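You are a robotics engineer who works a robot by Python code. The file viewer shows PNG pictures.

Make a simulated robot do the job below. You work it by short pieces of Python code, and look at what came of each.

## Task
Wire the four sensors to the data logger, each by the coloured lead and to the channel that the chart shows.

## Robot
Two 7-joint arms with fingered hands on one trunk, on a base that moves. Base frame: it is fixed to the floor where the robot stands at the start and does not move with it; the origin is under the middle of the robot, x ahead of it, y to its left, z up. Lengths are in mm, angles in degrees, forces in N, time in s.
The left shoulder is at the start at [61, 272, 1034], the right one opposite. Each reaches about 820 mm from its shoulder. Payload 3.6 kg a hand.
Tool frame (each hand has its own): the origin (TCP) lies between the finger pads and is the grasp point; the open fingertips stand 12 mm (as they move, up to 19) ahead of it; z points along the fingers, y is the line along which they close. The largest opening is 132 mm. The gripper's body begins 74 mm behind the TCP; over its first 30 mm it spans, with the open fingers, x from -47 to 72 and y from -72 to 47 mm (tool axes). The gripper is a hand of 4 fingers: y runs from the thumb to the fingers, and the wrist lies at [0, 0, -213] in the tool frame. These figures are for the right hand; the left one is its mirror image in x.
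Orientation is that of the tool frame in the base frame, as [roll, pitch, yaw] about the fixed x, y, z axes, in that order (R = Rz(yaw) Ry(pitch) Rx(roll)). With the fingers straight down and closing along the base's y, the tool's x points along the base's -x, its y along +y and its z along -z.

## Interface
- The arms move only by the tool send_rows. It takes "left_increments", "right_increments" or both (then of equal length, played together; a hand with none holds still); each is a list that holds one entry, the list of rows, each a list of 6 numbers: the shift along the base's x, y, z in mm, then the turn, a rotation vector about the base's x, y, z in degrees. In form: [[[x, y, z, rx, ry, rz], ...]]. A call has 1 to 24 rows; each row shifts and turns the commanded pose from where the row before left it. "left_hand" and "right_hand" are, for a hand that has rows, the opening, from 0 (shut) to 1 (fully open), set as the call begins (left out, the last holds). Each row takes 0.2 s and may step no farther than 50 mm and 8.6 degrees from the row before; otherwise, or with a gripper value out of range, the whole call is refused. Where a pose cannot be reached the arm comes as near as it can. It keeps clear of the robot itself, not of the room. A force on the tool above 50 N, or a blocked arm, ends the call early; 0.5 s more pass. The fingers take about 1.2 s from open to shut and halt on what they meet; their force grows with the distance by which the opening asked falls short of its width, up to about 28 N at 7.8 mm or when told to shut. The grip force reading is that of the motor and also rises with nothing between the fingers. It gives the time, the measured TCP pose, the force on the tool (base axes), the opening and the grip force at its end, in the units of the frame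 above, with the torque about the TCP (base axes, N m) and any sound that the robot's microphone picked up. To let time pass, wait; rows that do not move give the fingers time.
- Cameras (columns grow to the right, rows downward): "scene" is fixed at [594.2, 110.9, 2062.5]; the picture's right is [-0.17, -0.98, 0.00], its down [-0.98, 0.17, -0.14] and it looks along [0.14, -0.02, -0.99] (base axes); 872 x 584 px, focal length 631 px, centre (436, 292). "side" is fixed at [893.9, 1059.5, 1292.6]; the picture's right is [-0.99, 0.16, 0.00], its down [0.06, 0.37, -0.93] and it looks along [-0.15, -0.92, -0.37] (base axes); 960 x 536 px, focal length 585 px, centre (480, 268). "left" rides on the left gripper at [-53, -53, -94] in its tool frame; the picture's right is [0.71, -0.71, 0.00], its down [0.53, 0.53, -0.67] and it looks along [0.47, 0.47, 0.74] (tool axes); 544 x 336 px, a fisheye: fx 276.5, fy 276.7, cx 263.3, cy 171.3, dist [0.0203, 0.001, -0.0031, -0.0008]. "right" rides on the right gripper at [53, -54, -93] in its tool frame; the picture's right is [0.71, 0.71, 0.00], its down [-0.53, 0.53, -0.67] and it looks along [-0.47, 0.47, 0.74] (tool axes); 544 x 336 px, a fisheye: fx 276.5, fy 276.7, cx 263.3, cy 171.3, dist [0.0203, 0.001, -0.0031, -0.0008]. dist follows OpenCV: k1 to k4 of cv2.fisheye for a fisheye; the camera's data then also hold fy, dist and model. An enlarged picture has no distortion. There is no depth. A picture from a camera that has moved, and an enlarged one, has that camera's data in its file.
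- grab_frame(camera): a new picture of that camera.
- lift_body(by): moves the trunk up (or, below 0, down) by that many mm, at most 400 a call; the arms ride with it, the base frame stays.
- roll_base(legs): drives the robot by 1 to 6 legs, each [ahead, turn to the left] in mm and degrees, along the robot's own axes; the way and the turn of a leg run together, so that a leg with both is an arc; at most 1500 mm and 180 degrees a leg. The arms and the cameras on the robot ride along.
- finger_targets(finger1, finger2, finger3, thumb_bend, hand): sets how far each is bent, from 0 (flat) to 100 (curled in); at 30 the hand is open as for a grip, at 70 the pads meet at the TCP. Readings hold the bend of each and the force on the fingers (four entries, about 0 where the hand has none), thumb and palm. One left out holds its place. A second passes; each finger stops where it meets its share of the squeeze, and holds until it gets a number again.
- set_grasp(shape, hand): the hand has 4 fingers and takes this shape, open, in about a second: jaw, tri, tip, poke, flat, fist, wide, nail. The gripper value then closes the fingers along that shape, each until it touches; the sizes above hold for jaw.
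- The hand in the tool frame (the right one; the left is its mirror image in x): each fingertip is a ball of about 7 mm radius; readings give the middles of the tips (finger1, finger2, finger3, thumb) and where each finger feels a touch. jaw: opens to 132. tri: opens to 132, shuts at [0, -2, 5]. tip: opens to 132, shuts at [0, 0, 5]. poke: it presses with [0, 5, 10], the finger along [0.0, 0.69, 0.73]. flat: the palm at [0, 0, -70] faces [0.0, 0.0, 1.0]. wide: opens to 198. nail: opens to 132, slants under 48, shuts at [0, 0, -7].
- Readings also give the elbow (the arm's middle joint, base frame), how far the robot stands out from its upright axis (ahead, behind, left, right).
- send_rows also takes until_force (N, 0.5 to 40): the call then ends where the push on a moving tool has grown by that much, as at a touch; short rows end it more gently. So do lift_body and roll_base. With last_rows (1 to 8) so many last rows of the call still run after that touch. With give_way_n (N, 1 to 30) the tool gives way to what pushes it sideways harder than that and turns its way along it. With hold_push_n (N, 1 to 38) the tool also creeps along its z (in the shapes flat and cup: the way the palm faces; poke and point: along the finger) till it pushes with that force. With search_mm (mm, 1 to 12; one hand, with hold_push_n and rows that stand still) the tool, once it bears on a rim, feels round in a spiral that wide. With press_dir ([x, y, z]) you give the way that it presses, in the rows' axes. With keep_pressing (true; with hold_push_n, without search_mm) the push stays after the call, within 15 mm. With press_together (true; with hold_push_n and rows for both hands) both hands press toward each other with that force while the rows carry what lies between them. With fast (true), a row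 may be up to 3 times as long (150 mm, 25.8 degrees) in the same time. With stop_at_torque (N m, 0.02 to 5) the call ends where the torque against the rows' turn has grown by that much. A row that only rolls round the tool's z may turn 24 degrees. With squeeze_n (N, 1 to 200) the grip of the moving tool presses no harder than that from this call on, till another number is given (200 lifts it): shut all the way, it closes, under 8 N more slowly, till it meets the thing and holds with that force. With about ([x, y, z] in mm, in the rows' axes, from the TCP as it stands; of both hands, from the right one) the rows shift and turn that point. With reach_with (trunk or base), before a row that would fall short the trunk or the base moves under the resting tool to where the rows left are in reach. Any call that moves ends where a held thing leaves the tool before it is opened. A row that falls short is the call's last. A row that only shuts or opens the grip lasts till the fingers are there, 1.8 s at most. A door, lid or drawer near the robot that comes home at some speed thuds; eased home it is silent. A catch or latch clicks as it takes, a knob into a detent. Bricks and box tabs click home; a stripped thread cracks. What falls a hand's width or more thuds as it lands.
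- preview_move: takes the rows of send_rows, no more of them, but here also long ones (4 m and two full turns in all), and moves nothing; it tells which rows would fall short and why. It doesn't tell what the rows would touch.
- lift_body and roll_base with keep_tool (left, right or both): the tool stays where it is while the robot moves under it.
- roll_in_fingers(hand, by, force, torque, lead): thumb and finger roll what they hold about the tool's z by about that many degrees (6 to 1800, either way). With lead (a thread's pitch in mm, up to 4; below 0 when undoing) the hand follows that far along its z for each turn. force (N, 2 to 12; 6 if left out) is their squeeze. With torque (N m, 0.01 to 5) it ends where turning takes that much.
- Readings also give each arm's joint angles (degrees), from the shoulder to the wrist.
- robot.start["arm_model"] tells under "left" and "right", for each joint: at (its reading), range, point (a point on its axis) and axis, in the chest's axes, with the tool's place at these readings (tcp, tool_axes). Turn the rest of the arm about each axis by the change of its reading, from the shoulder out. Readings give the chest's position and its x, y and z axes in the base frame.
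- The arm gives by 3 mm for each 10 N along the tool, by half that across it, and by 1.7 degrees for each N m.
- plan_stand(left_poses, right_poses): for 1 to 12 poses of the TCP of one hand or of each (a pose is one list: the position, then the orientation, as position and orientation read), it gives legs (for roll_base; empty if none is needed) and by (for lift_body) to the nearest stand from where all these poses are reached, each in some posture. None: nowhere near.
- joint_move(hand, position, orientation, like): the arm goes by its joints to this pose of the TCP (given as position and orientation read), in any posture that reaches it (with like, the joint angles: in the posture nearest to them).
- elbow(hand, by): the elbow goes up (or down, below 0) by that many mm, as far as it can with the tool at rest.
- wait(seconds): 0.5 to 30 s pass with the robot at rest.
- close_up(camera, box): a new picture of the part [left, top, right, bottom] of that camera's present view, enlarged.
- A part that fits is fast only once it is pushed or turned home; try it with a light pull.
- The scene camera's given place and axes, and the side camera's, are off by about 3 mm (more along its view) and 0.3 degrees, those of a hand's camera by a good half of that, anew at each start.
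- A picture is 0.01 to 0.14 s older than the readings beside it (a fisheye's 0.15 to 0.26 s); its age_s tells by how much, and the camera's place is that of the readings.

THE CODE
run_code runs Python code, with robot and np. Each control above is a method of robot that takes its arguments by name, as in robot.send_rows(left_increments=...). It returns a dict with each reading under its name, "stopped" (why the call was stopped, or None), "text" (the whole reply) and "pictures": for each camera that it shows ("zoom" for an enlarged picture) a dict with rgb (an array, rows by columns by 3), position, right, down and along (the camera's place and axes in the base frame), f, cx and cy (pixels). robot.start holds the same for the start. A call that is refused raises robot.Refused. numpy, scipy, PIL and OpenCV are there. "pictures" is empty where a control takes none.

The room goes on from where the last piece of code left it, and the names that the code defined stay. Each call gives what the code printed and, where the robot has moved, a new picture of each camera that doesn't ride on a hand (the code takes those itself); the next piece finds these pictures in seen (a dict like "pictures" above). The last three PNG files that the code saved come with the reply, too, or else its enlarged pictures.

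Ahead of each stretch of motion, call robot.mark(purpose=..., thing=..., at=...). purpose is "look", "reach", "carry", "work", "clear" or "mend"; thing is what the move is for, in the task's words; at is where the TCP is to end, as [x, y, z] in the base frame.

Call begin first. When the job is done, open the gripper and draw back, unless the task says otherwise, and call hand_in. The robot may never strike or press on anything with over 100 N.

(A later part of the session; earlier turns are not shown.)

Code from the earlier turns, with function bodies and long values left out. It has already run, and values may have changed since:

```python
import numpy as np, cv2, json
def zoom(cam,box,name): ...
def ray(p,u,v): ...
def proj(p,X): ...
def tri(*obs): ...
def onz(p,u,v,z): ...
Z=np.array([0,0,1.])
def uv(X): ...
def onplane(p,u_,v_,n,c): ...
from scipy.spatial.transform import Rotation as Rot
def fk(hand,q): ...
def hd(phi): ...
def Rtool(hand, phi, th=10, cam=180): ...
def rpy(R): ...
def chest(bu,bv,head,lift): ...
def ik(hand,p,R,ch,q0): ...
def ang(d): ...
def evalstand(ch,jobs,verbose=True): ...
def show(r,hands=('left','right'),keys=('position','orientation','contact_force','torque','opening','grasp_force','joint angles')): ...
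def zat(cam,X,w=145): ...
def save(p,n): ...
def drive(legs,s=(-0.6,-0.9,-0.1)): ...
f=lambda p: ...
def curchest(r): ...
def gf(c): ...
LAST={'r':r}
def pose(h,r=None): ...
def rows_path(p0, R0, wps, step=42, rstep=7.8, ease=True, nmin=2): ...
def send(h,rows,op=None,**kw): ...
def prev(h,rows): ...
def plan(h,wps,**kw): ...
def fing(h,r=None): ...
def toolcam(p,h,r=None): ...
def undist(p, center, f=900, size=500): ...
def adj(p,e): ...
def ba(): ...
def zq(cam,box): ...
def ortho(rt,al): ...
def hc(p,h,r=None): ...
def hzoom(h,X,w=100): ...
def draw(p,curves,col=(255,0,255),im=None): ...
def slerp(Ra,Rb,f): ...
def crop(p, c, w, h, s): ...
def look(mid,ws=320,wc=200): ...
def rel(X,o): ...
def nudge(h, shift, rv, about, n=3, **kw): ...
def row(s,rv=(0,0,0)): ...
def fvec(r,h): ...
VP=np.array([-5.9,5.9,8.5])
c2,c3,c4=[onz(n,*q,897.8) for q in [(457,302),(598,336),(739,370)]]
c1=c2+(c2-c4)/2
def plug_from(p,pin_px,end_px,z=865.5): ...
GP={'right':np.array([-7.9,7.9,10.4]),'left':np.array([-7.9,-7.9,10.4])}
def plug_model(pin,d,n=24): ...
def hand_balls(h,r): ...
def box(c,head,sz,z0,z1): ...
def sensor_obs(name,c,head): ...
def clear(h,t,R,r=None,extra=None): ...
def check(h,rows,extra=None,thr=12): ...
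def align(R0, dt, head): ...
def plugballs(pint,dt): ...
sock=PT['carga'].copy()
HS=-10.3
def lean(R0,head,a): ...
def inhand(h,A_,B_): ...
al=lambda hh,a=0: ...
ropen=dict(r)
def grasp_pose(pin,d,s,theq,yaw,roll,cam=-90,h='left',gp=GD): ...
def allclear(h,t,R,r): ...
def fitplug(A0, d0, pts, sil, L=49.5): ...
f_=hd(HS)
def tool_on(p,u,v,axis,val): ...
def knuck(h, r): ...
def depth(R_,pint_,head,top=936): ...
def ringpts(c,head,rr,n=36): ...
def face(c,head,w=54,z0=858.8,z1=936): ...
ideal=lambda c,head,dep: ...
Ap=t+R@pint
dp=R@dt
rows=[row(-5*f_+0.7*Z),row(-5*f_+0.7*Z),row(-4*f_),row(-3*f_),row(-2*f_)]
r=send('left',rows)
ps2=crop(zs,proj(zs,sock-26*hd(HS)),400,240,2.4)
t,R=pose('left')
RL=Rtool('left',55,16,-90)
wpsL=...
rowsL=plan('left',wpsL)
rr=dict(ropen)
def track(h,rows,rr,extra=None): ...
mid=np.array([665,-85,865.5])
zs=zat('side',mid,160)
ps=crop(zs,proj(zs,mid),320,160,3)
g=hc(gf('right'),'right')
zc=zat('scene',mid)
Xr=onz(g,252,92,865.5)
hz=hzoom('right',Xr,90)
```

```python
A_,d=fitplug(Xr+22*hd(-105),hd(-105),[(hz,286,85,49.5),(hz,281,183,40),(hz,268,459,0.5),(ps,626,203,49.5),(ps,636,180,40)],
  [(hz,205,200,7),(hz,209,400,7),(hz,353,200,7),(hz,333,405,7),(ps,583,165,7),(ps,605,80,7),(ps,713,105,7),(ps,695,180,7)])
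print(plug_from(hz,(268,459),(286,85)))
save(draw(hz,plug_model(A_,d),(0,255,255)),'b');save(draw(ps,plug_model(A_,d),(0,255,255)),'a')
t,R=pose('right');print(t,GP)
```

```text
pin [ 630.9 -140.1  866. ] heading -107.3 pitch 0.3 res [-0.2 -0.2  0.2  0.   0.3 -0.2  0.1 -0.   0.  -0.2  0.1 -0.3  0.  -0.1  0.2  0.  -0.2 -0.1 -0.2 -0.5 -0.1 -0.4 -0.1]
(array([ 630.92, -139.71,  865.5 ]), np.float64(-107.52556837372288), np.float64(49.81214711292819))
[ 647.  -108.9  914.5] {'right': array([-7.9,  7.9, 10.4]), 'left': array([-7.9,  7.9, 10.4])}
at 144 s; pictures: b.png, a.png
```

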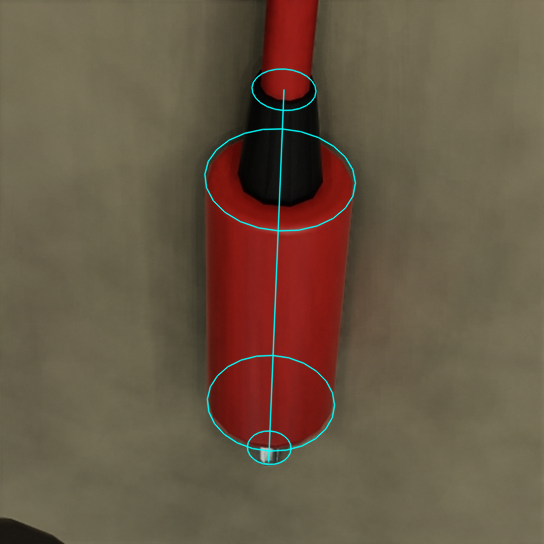

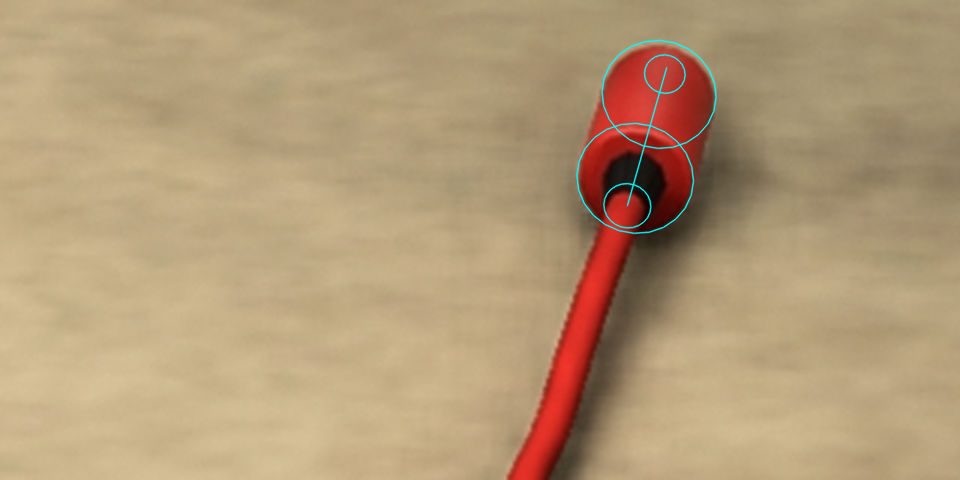

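```python
def both(rowsL,rowsR,**kw):
    n=max(len(rowsL),len(rowsR));z=[0.]*6
    a=rowsL+[z]*(n-len(rowsL));b=rowsR+[z]*(n-len(rowsR))
    out=robot.send_rows(left_increments=[a],right_increments=[b],**kw);LAST['r']=out;return out
A_=np.array([630.9,-139.9,865.5]);d=hd(-107.4)
Rg=Rtool('right',-107.4,18);tg=A_-32*d-Rg@GP['right']-0.4*Z;print(tg)
robot.mark(purpose='clear',thing='red lead, left plug (in CARGA)',at=[790,300,990])
r=robot.finger_targets(finger1=59,finger2=59,finger3=88,hand='left');LAST['r']=r;fing('left')
rowsL=plan('left',wpsL)
rowsR=plan('right',[(tg+np.array([0,0,16]),Rg),(tg,Rg)],step=6)
robot.mark(purpose='reach',thing='red lead, right plug',at=tg.round(0).tolist())
r=both(rowsL,rowsR);show(r);fing('right')
t,R=pose('right');print((R.T@(A_-32*d-t)).round(1))
hz=hzoom('right',A_-35*d,130);save(draw(hz,plug_model(A_,d),(0,255,255)),'b')
zs=zat('side',A_-25*d,160);ps=crop(zs,proj(zs,A_-25*d),320,160,3);save(draw(ps,plug_model(A_,d),(0,255,255)),'a')
```

```text
[644.61 -96.16 871.54]
  tips [[-24.7, 0.2, 6.4], [0.9, 25.5, 4.7], [-12.2, 0.6, -16.8], [0.9, 24.1, -32.6]] bend [59.0, 59.0, 86.0, 100.0] ff [0.0, 0.0, 0.0, 0.0, 0.0, 0.0] []
t 148.4 stopped None
  left position [790.8, 300.6, 989.9]; orientation [168.3, 11.2, -171.1]; contact_force [-0.2, -0.4, 0.2]; torque [0.0, -0.01, -0.02]; opening 37.4; grasp_force 0.1; joint angles [104.5, 31.2, -111.3, 115.9, -88.9, 67.3, 41.6]
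  right position [643.9, -97.1, 872.0]; orientation [167.2, 12.5, 26.4]; contact_force [-0.7, 0.4, 0.6]; torque [-0.04, -0.02, 0.0]; opening 19.9; grasp_force 0.2; joint angles [49.9, 52.6, -77.5, 113.6, 54.2, -91.8, 115.3]
  tips [[-18.5, 0.2, -40.9], [0.1, 25.5, 5.3], [-25.0, -0.4, 4.7], [-0.8, 13.8, -13.8]] bend [100.0, 58.0, 59.0, 90.0] ff [0.0, 0.0, 0.1, 0.0, 0.0, 0.1] []
[-6.9  7.4 10.1]
at 148 s; pictures: scene, side, b.png, a.png
```

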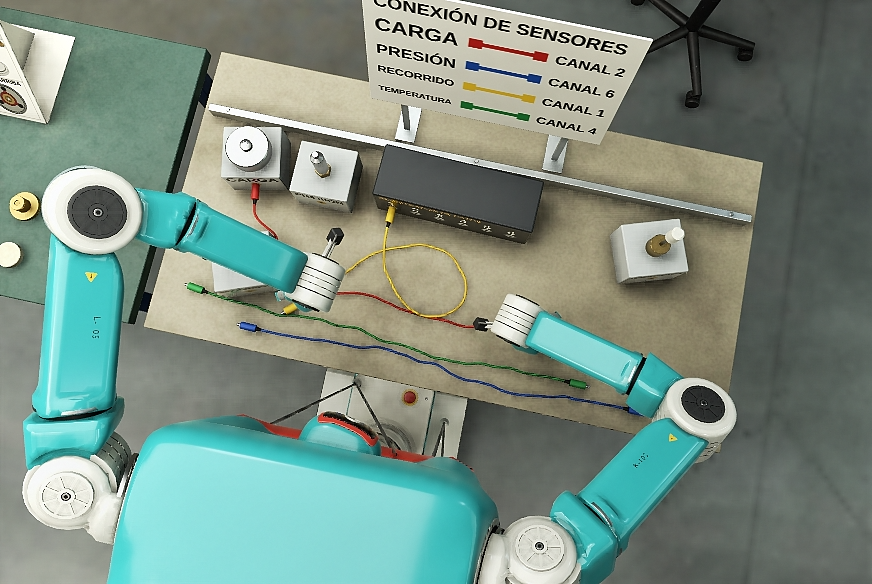

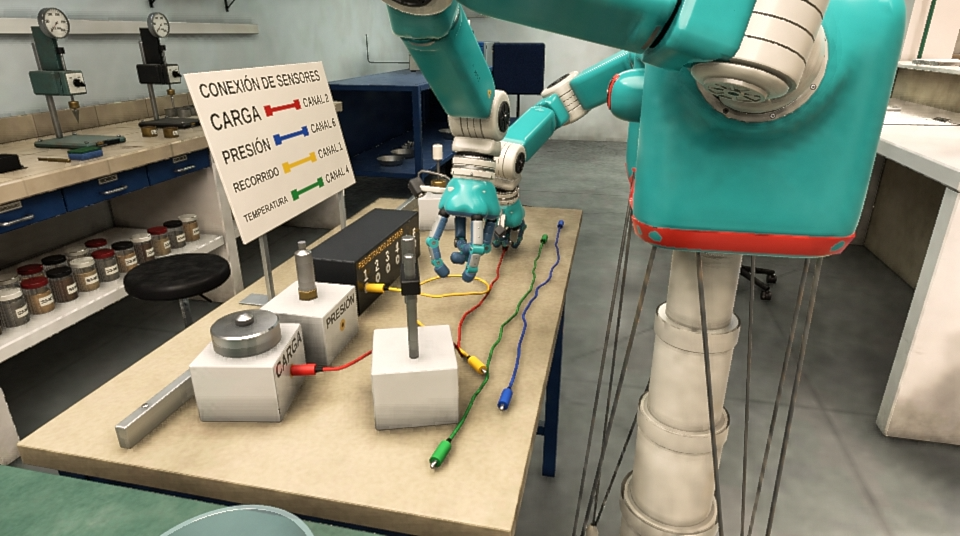

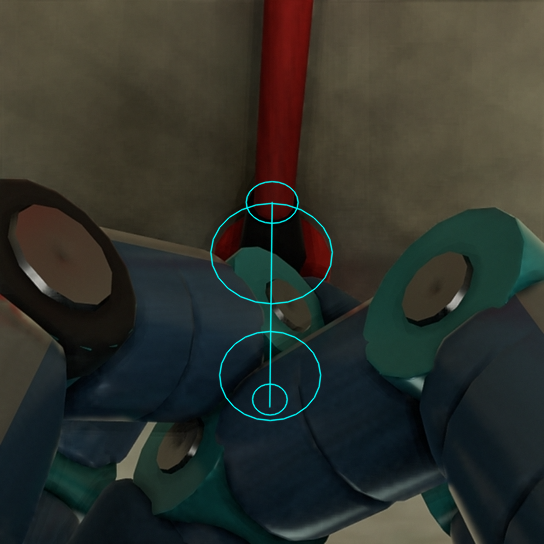

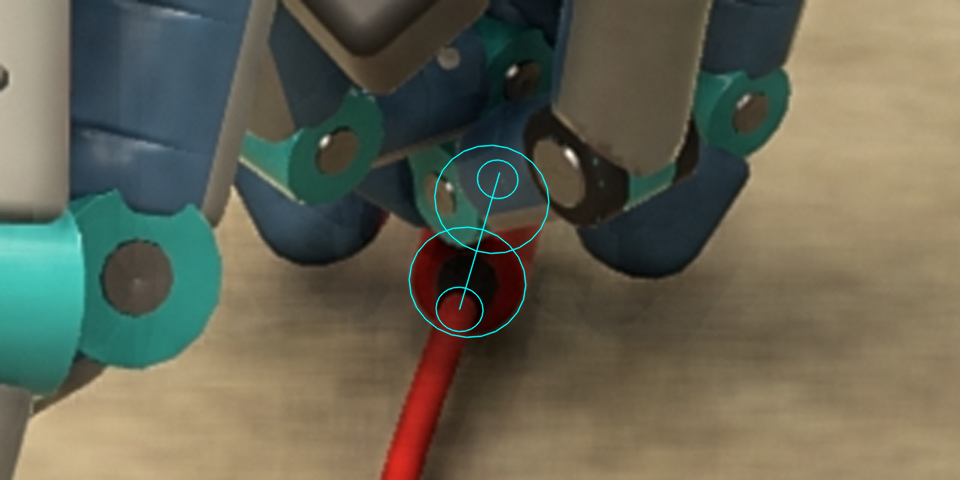

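```python
r=robot.finger_targets(finger2=71,finger3=71,hand='right');LAST['r']=r;show(r,['right']);fing('right')
zs=zat('side',A_-25*d,160);ps=crop(zs,proj(zs,A_-25*d),320,160,3);save(draw(ps,plug_model(A_,d),(0,255,255)),'a')
HL=-23.85
zs2=zat('side',c2,160);pl=crop(zs2,proj(zs2,c2),320,200,3);save(draw(pl,[ringpts(c,HL,10) for c in (c1,c2,c3,c4)],(0,255,255)),'b')
zc2=zat('scene',c2);pc=crop(zc2,proj(zc2,c2),420,280,2.2);save(draw(pc,[ringpts(c,HL,10) for c in (c1,c2,c3,c4)],(0,255,255)),'c')
```

```text
t 149.5 stopped None
  right position [643.9, -96.6, 873.9]; orientation [166.9, 12.6, 26.3]; contact_force [0.1, -0.3, 5.0]; torque [-0.08, 0.06, -0.05]; opening 20.1; grasp_force 8.0; joint angles [50.0, 52.7, -77.4, 113.8, 54.4, -92.2, 115.4]
  tips [[-18.5, 0.2, -40.9], [-0.1, 14.5, 8.7], [-15.6, 0.0, 9.2], [-0.5, 15.3, -13.5]] bend [100.0, 63.0, 63.0, 91.0] ff [0.0, 7.3, 8.4, 0.0, 0.0, 0.0] [('right_touch', [None, [-2.8, 11.4, 9.8], [-12.2, 2.5, 10.6], None])]
at 150 s; pictures: scene, side, a.png, b.png, c.png
```

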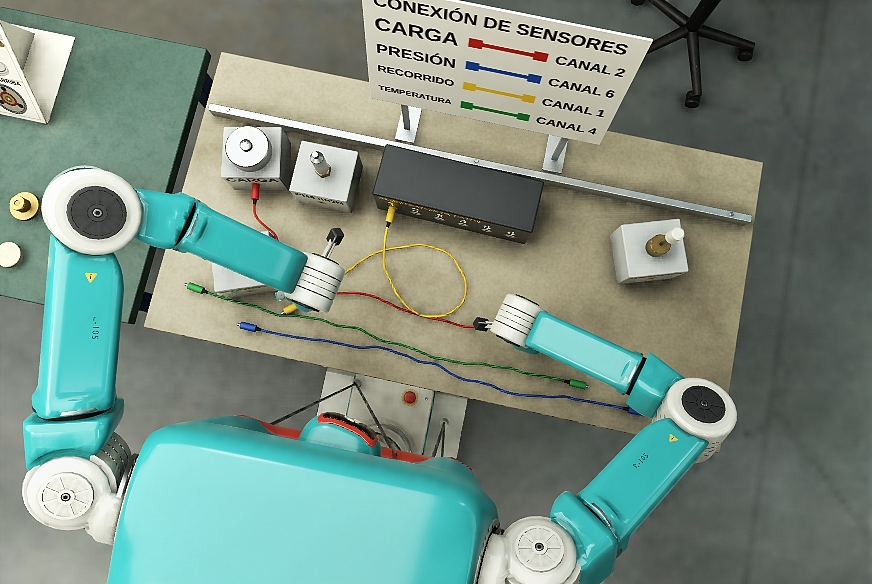

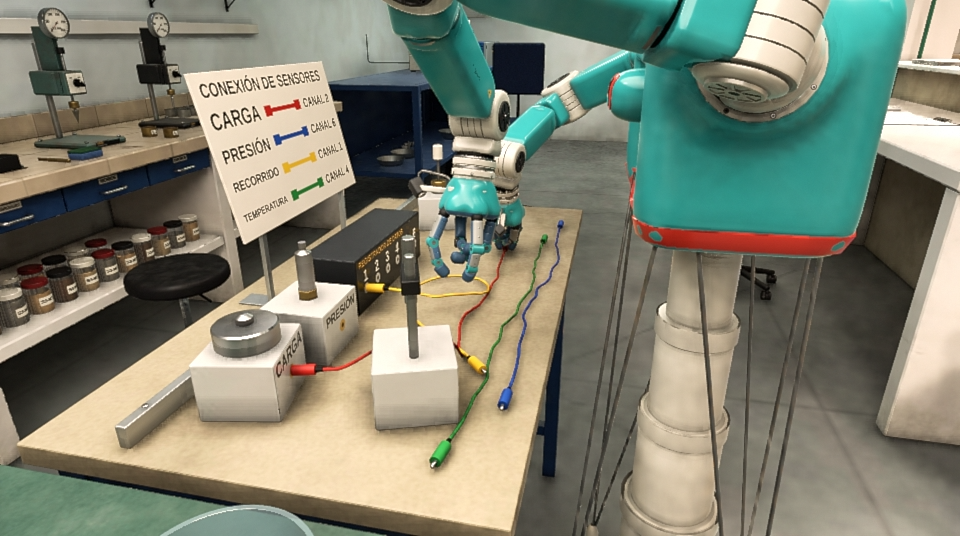

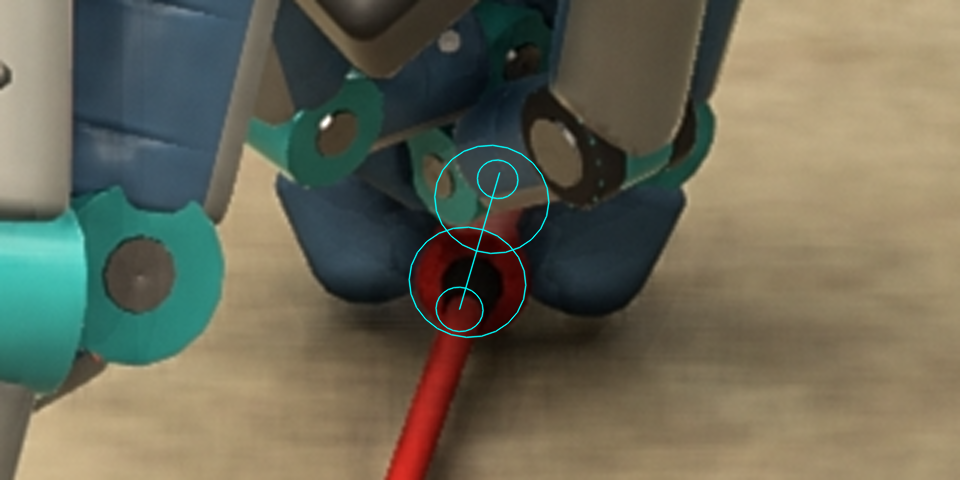

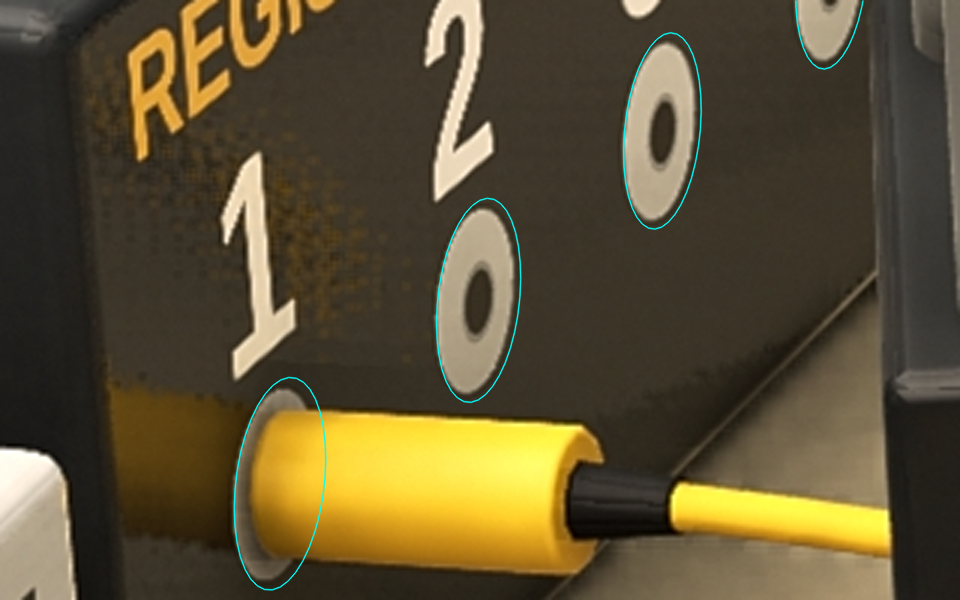

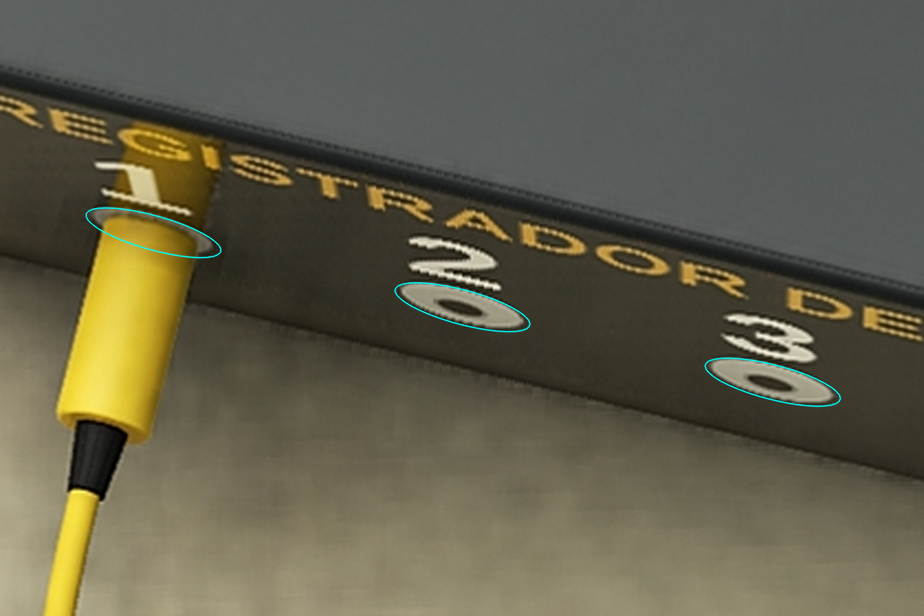

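```python
t,R=pose('right')
dt=R.T@hd(-107.4);pint=np.array([-7.5,7.0,10.2])+32.5*dt
print(pint,dt)
f_=hd(HL);l_=hd(HL+90)
Rt=align(R,dt,HL)
def at_pin(p,head): 
    R_=align(R,dt,head);return (np.array(p,float)-R_@pint,R_)
wps=[(t+np.array([1,-3,22]),R),at_pin((725,-125,915),-72),at_pin((830,-10,920),-35),at_pin(c2-38*f_-12*l_+6*Z,HL),at_pin(c2-14*f_,HL)]
rowsR=plan('right',wps,step=36,rstep=7);print(len(rowsR))
track('right',rowsR,r);print(prev('right',rowsR))
def handgap(tl,Rl,tr,Rr,rr):
    Pl,rl=hand_balls('left',rr);Pr,r2=hand_balls('right',rr)
    a=tl+Pl@Rl.T;b=tr+Pr@Rr.T
    return (np.linalg.norm(a[:,None]-b[None],axis=2)-rl[:,None]-r2[None]).min()
print(handgap(*pose('left'),*wps[-1],r))
```

```text
[-29.41  28.77  20.3 ] [-0.67  0.67  0.31]
18
every row is in reach
right fingertips at the last pose, as now bent (base frame): [[852.0, 107.0, 945.0], [874.0, 123.0, 897.0], [865.0, 103.0, 897.0], [867.0, 126.0, 919.0]]
30.802545790372946
at 150 s; pictures: scene, side
```

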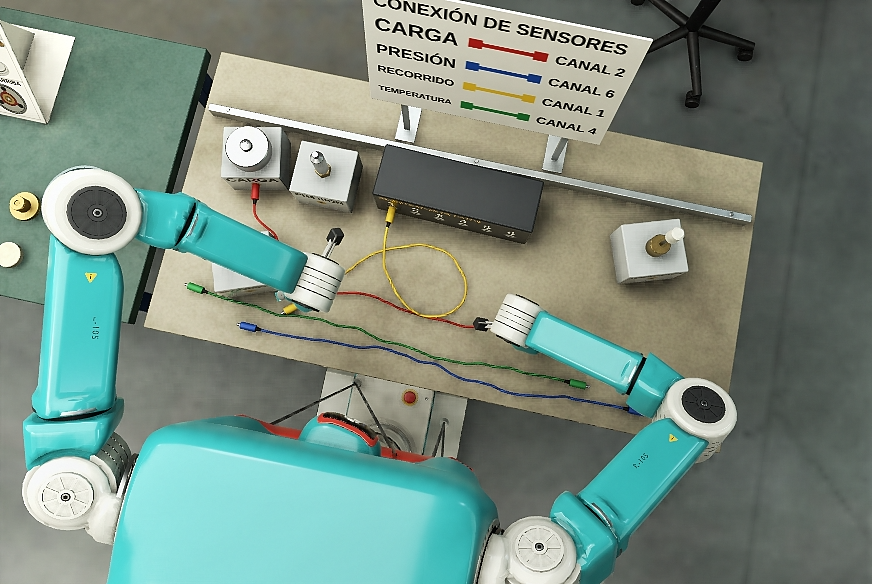

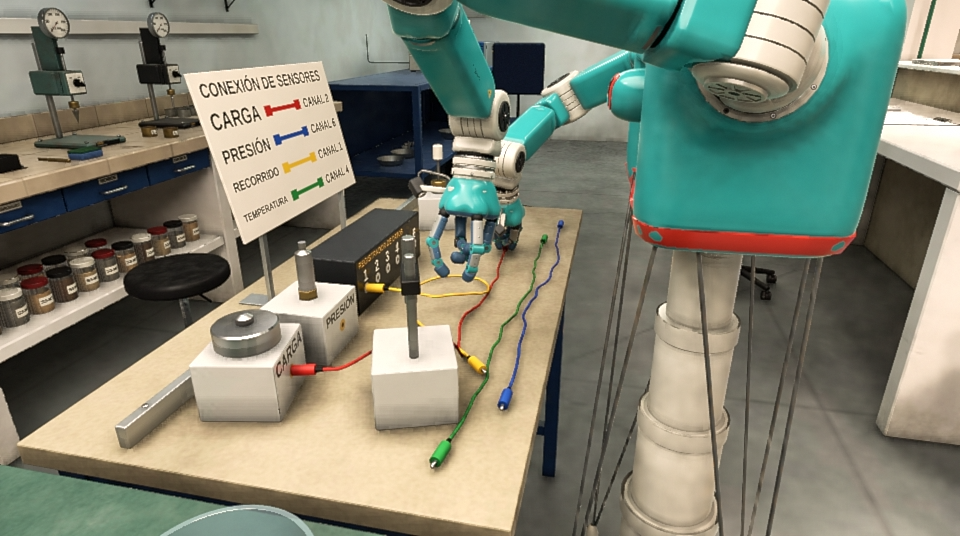

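```python
robot.mark(purpose='carry',thing='red lead, right plug to channel 2',at=wps[-1][0].round(0).tolist())
r=send('right',rowsR);show(r,['right']);fing('right')
def views(h,c,pint,dt,overlay=True,ws=360,wc=200,back=22,head=None):
    global ps,pc,Ap,dp
    t,R=pose(h);Ap=t+R@pint;dp=R@dt
    m=Ap-back*dp
    zs=zat('side',m,160);ps=crop(zs,proj(zs,m),ws,ws*5//9,960/ws)
    zc=zat('scene',m);pc=crop(zc,proj(zc,m),wc,wc*4//5,800/wc)
    ov=(plug_model(Ap,dp) if overlay else [])+([ringpts(c,head,10)] if head is not None else [])
    save(draw(ps,ov,(0,255,255)),'a');save(draw(pc,ov,(0,255,255)),'b')
    print('pred rel',rel(Ap,c).round(1))
views('right',c2,pint,dt,head=HL)
```

```text
t 153.5 stopped None
  right position [857.7, 118.7, 901.7]; orientation [166.9, 12.2, 109.9]; contact_force [-0.3, 0.2, 0.8]; torque [0.0, 0.0, 0.01]; opening 19.8; grasp_force 6.7; joint angles [71.5, 17.4, -84.4, 82.4, 54.9, -74.0, 43.2]
  tips [[-18.5, 0.2, -40.9], [-0.1, 14.5, 8.7], [-14.1, 0.1, 9.5], [0.2, 15.6, -15.2]] bend [100.0, 63.0, 62.0, 90.0] ff [0.0, 6.3, 6.5, 0.0, 0.0, 0.0] [('right_touch', [None, [-2.6, 12.3, 9.9], [-11.8, 3.2, 11.0], None])]
pred rel [-13.7   0.8  -2.8]
at 153 s; pictures: scene, side, a.png, b.png
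```

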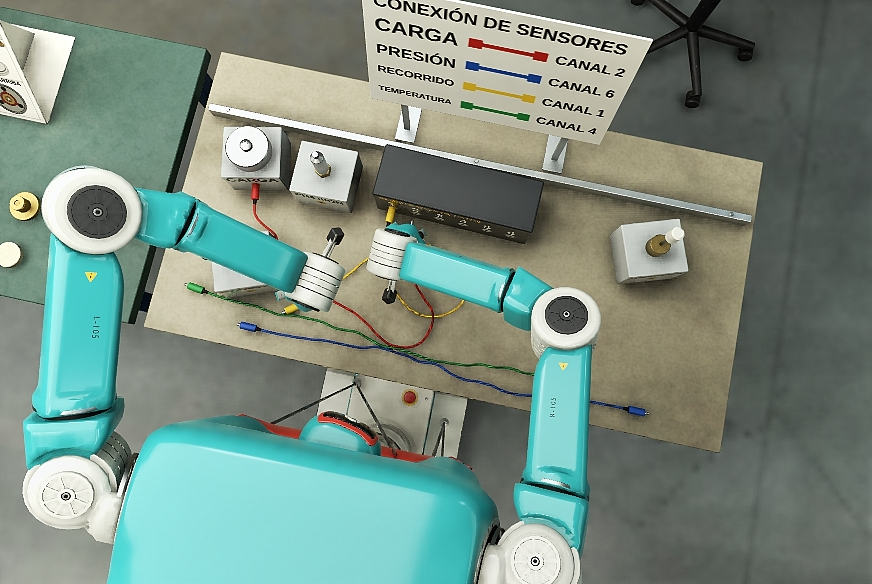

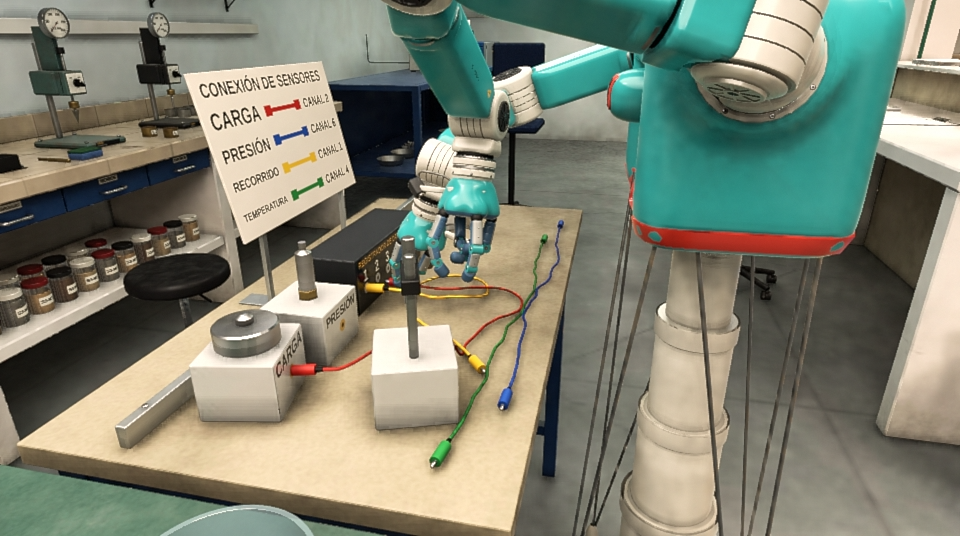

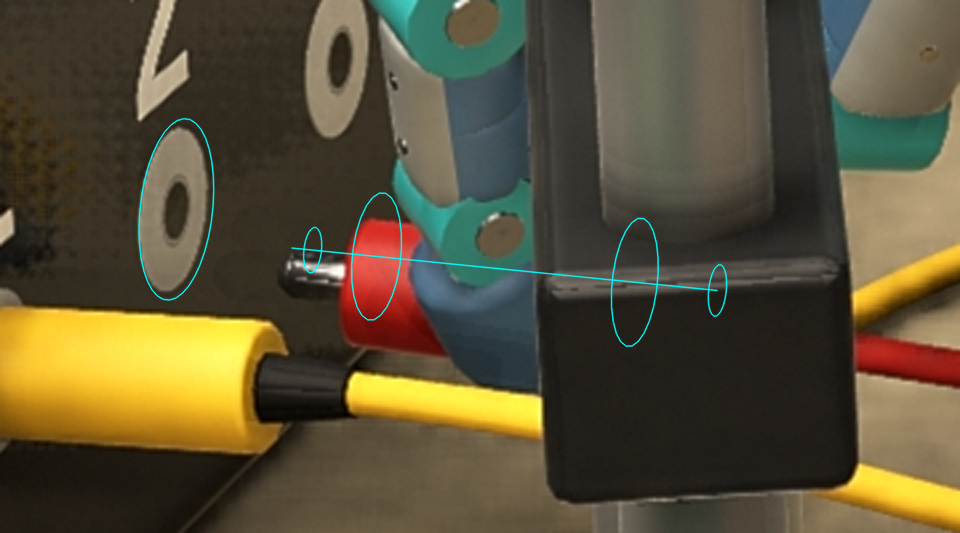

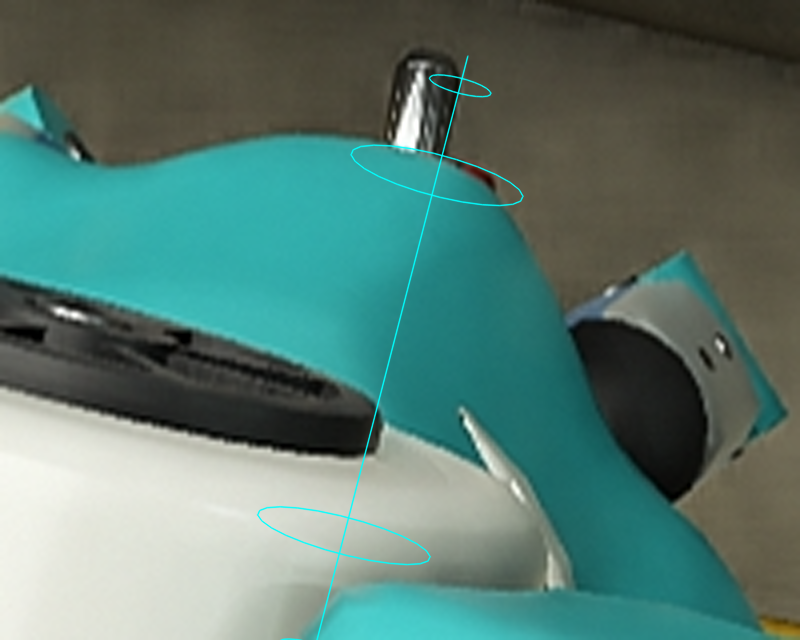

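```python
hz=hzoom('right',Ap-42*dp,70);save(hz,'c');print(tri((ps,279,274),(pc,428,50)))
save(ps,'a');save(pc,'b')
```

```text
(array([900.6, 103.1, 893.2]), [0.0, 0.0])
at 153 s; pictures: c.png, a.png, b.png
```

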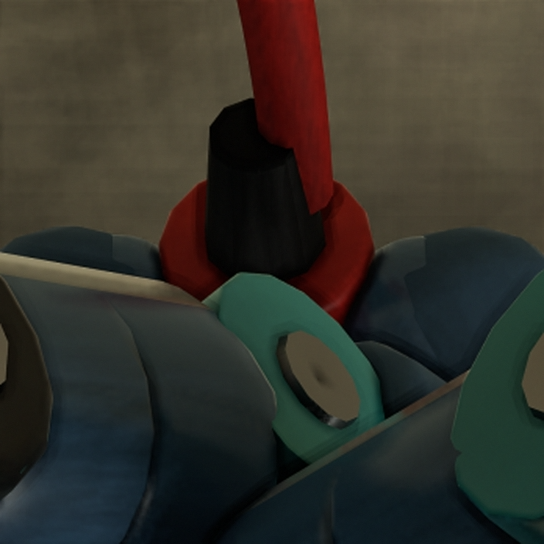

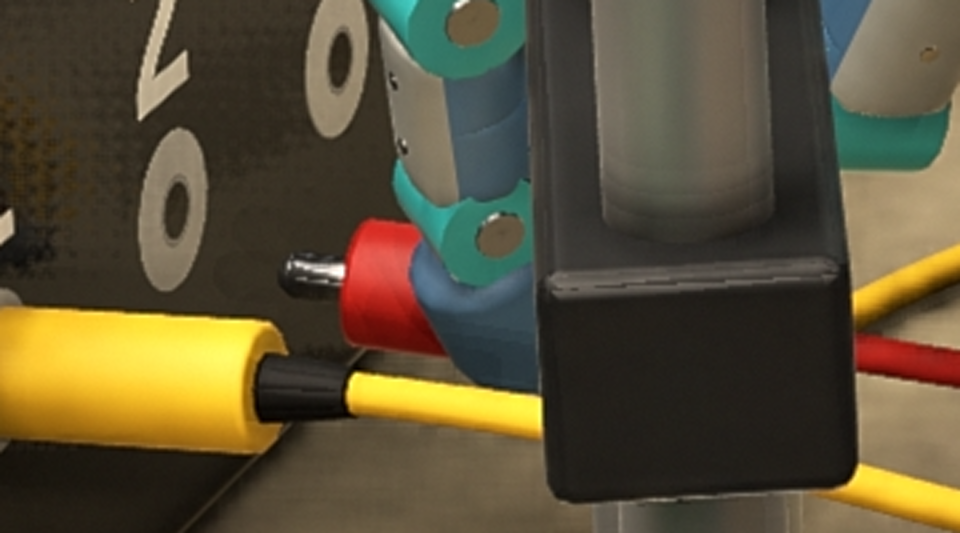

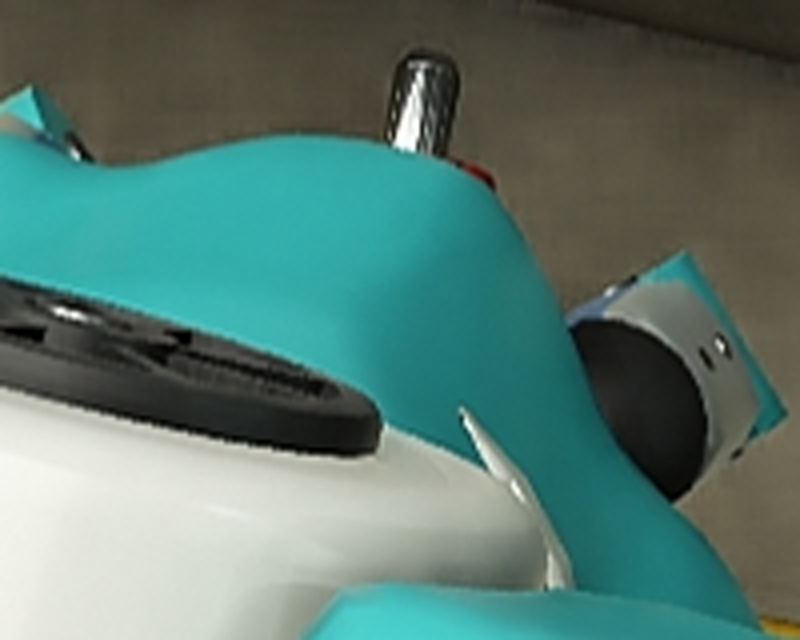

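```python
A_,d=fitplug(np.array([900.6,103.1,893.2]),dp,[(ps,279,274,0),(pc,428,50,0),(hz,252,138,49.5),(hz,267,255,40)],
  [(ps,375,219,7),(ps,410,224,7),(ps,355,344,7),(ps,440,354,7),(pc,393,80,2.5),(pc,387,135,2.5),(pc,460,80,2.5),(pc,449,150,2.5),(hz,160,255,7),(hz,374,250,7)])
print(rel(A_,c2).round(1))
save(draw(ps,plug_model(A_,d),(0,255,255)),'a');save(draw(pc,plug_model(A_,d),(0,255,255)),'b');save(draw(hz,plug_model(A_,d),(0,255,255)),'c')
pint,dt=inhand('right',A_,A_-49.5*d);print(pint,dt)
```

```text
pin [900.5 102.9 893.3] heading -18.9 pitch 3.1 res [-0.1 -0.1  0.2 -0.  -0.3 -0.   0.3 -0.1  0.4 -0.3  0.1 -0.5 -0.  -0.1 -0.2 -0.2  0.1 -0.1  0.1  0.2 -0.2 -0.1]
[-13.5   3.9  -4.5]
plug len 49.5 heading -18.9 pitch 3.1
[-27.03  30.72  21.92] [-0.62  0.74  0.25]
at 153 s; pictures: a.png, b.png, c.png
```

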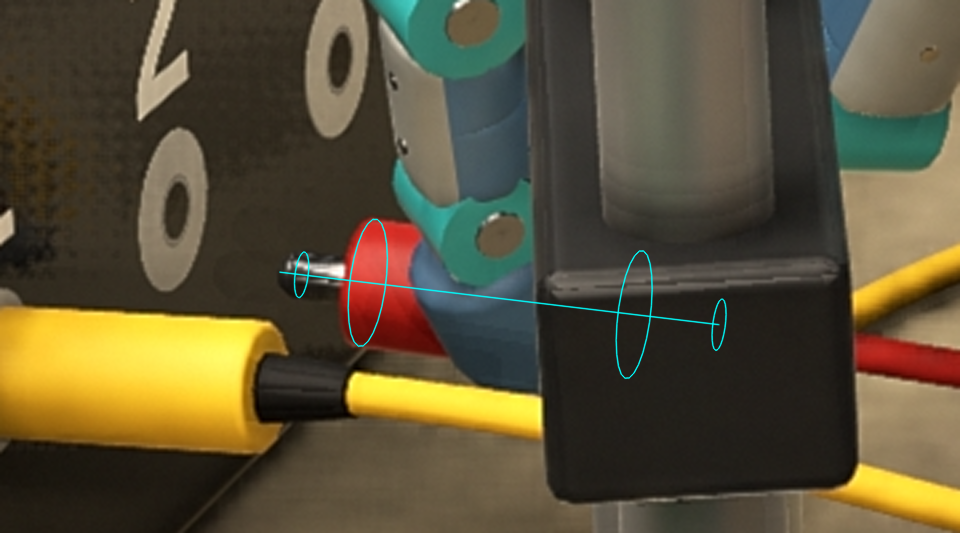

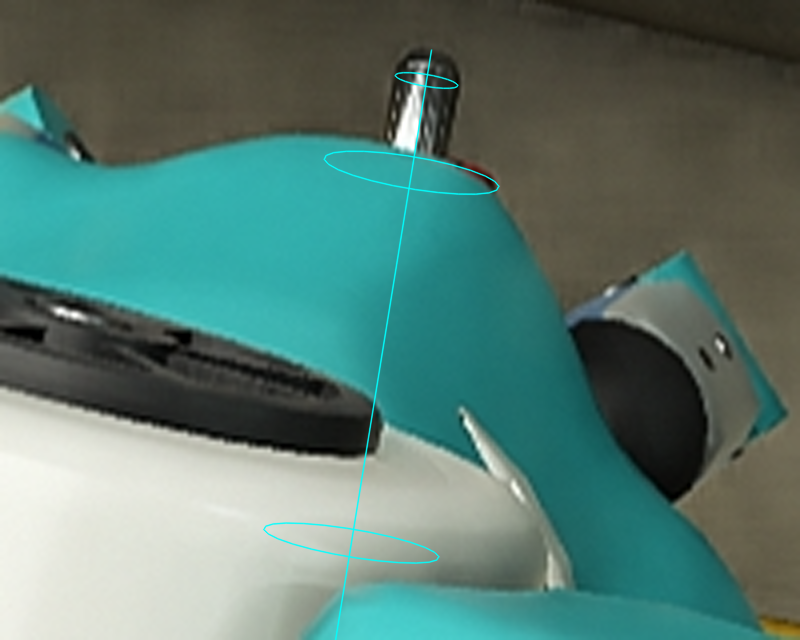

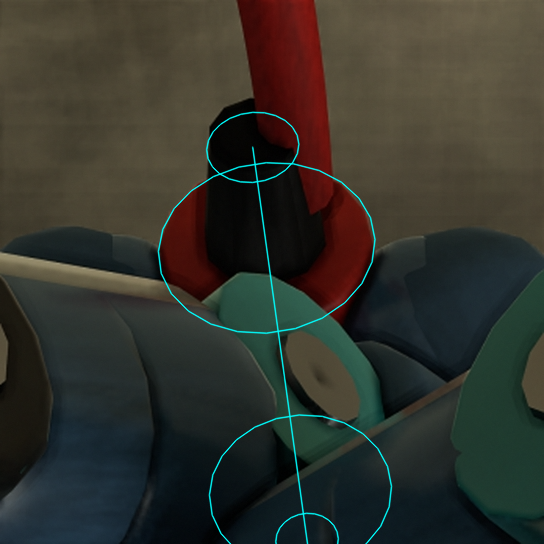

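```python
def line_up(h,A,d,c,head,so=4,pitch_gain=0.7,n=4,**kw):
    yaw=head-ang(d);pit=np.degrees(np.arcsin(d[2]))
    rv=yaw*Z+pitch_gain*pit*hd(head+90)
    return nudge(h,c-so*hd(head)-A,rv,A,n=n,**kw)
robot.mark(purpose='work',thing='red lead, right plug into channel 2',at=(wps[-1][0]+24*f_).round(0).tolist())
r=line_up('right',A_,d,c2,HL);show(r,['right']);fing('right')
views('right',c2,pint,dt,overlay=False,ws=240,wc=130,back=4)
save(draw(ps,[[c2],[c2-4*f_]],(0,255,255)),'a');save(draw(pc,[[c2],[c2-4*f_]],(0,255,255)),'b')
```

```text
t 154.7 stopped None
  right position [867.2, 115.2, 907.9]; orientation [168.9, 11.2, 105.1]; contact_force [-0.4, -0.7, 0.2]; torque [0.02, -0.03, -0.01]; opening 19.7; grasp_force 6.5; joint angles [72.2, 15.8, -82.4, 77.6, 58.2, -76.1, 43.5]
  tips [[-18.5, 0.2, -40.9], [-0.1, 14.5, 8.7], [-14.1, 0.1, 9.5], [0.2, 15.6, -15.2]] bend [100.0, 63.0, 62.0, 90.0] ff [0.0, 6.2, 6.6, 0.1, 0.0, 0.0] [('right_touch', [None, [-3.1, 11.5, 10.6], [-12.3, 3.2, 10.3], None])]
pred rel [-3.6  0.3  0.1]
at 155 s; pictures: scene, side, a.png, b.png
```

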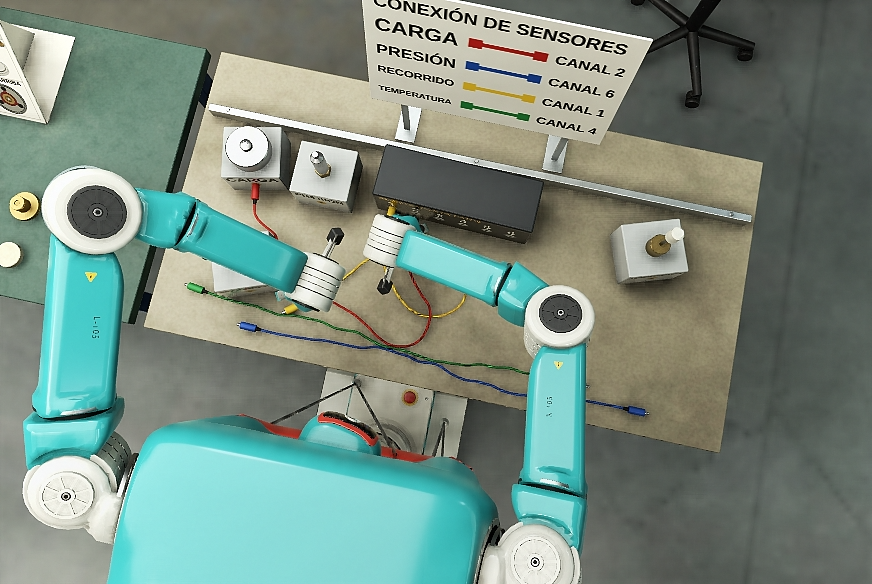

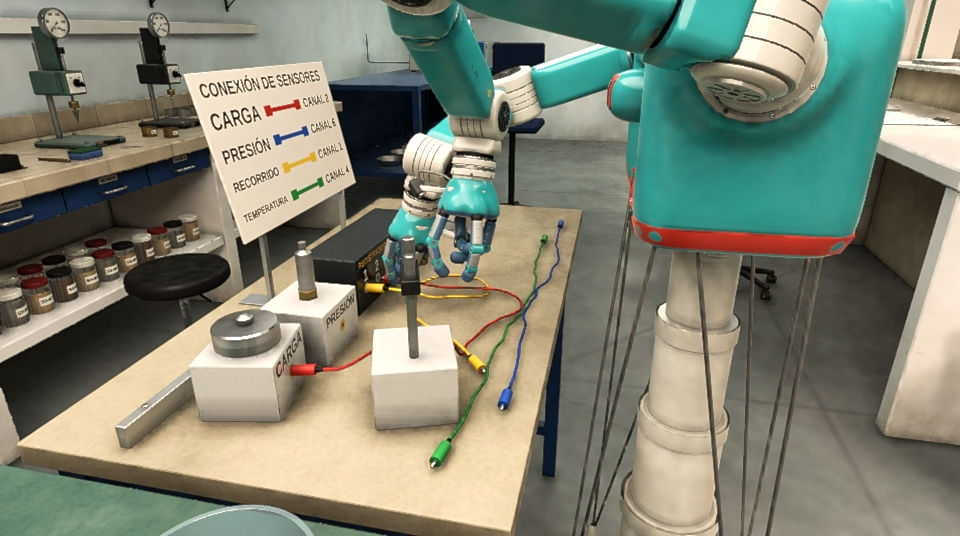

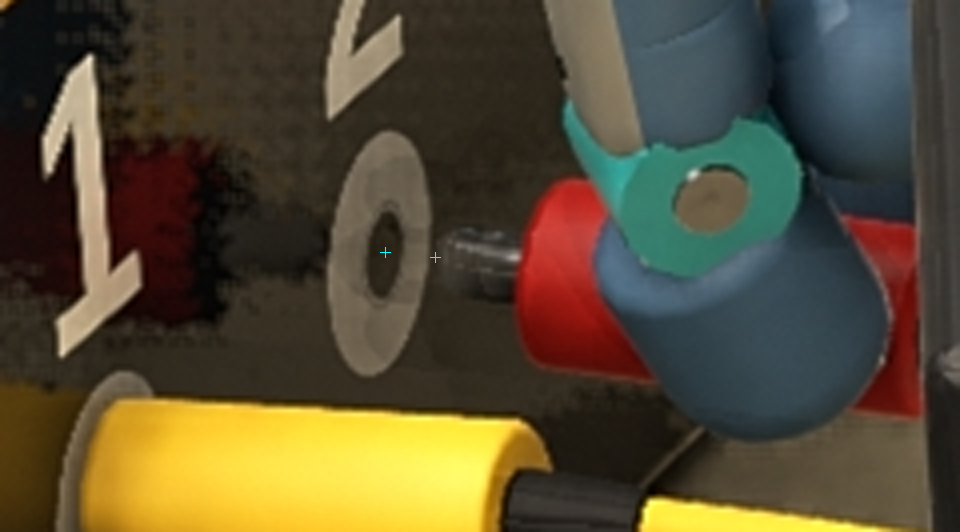

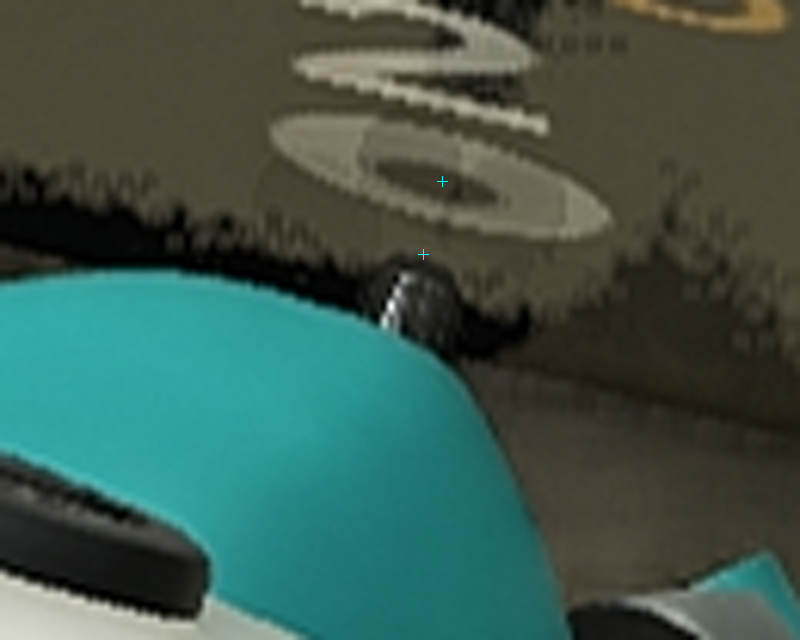

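```python
rows=[row(3*f_+0.2*Z),row(3*f_),row(3*f_),row(2.5*f_),row(2*f_),row((0,0,0))]
r=send('right',rows,until_force=7);show(r,['right']);fing('right');print(fvec(r,'right').round(1))
views('right',c2,pint,dt,overlay=False,ws=300,wc=130,back=20)
save(draw(ps,[ringpts(c2,HL,10)]+ideal(c2,HL,6.5),(0,255,255)),'a')
```

```text
t 156.5 stopped stopped in row 6 (right hand): the force on the tool changed by as much as was asked; the commanded pose now lies on the row's line, as far along as the tool got
  right position [876.4, 112.7, 907.7]; orientation [169.0, 11.0, 105.3]; contact_force [-3.3, 0.6, 0.1]; torque [0.0, 0.05, -0.04]; opening 19.7; grasp_force 8.5; joint angles [72.3, 14.9, -81.8, 74.4, 59.1, -75.2, 40.9]
  tips [[-18.5, 0.2, -40.9], [0.5, 14.5, 8.8], [-14.1, 0.1, 9.5], [0.2, 15.6, -15.2]] bend [100.0, 64.0, 63.0, 90.0] ff [0.1, 8.2, 9.1, 0.0, 0.0, 0.1] [('right_touch', [None, [-3.0, 11.2, 10.2], [-12.6, 3.4, 10.4], None])]
[-3.3 -0.8  0.1]
pred rel [ 5.7  1.9 -0.3]
at 157 s; pictures: scene, side, b.png, a.png
```

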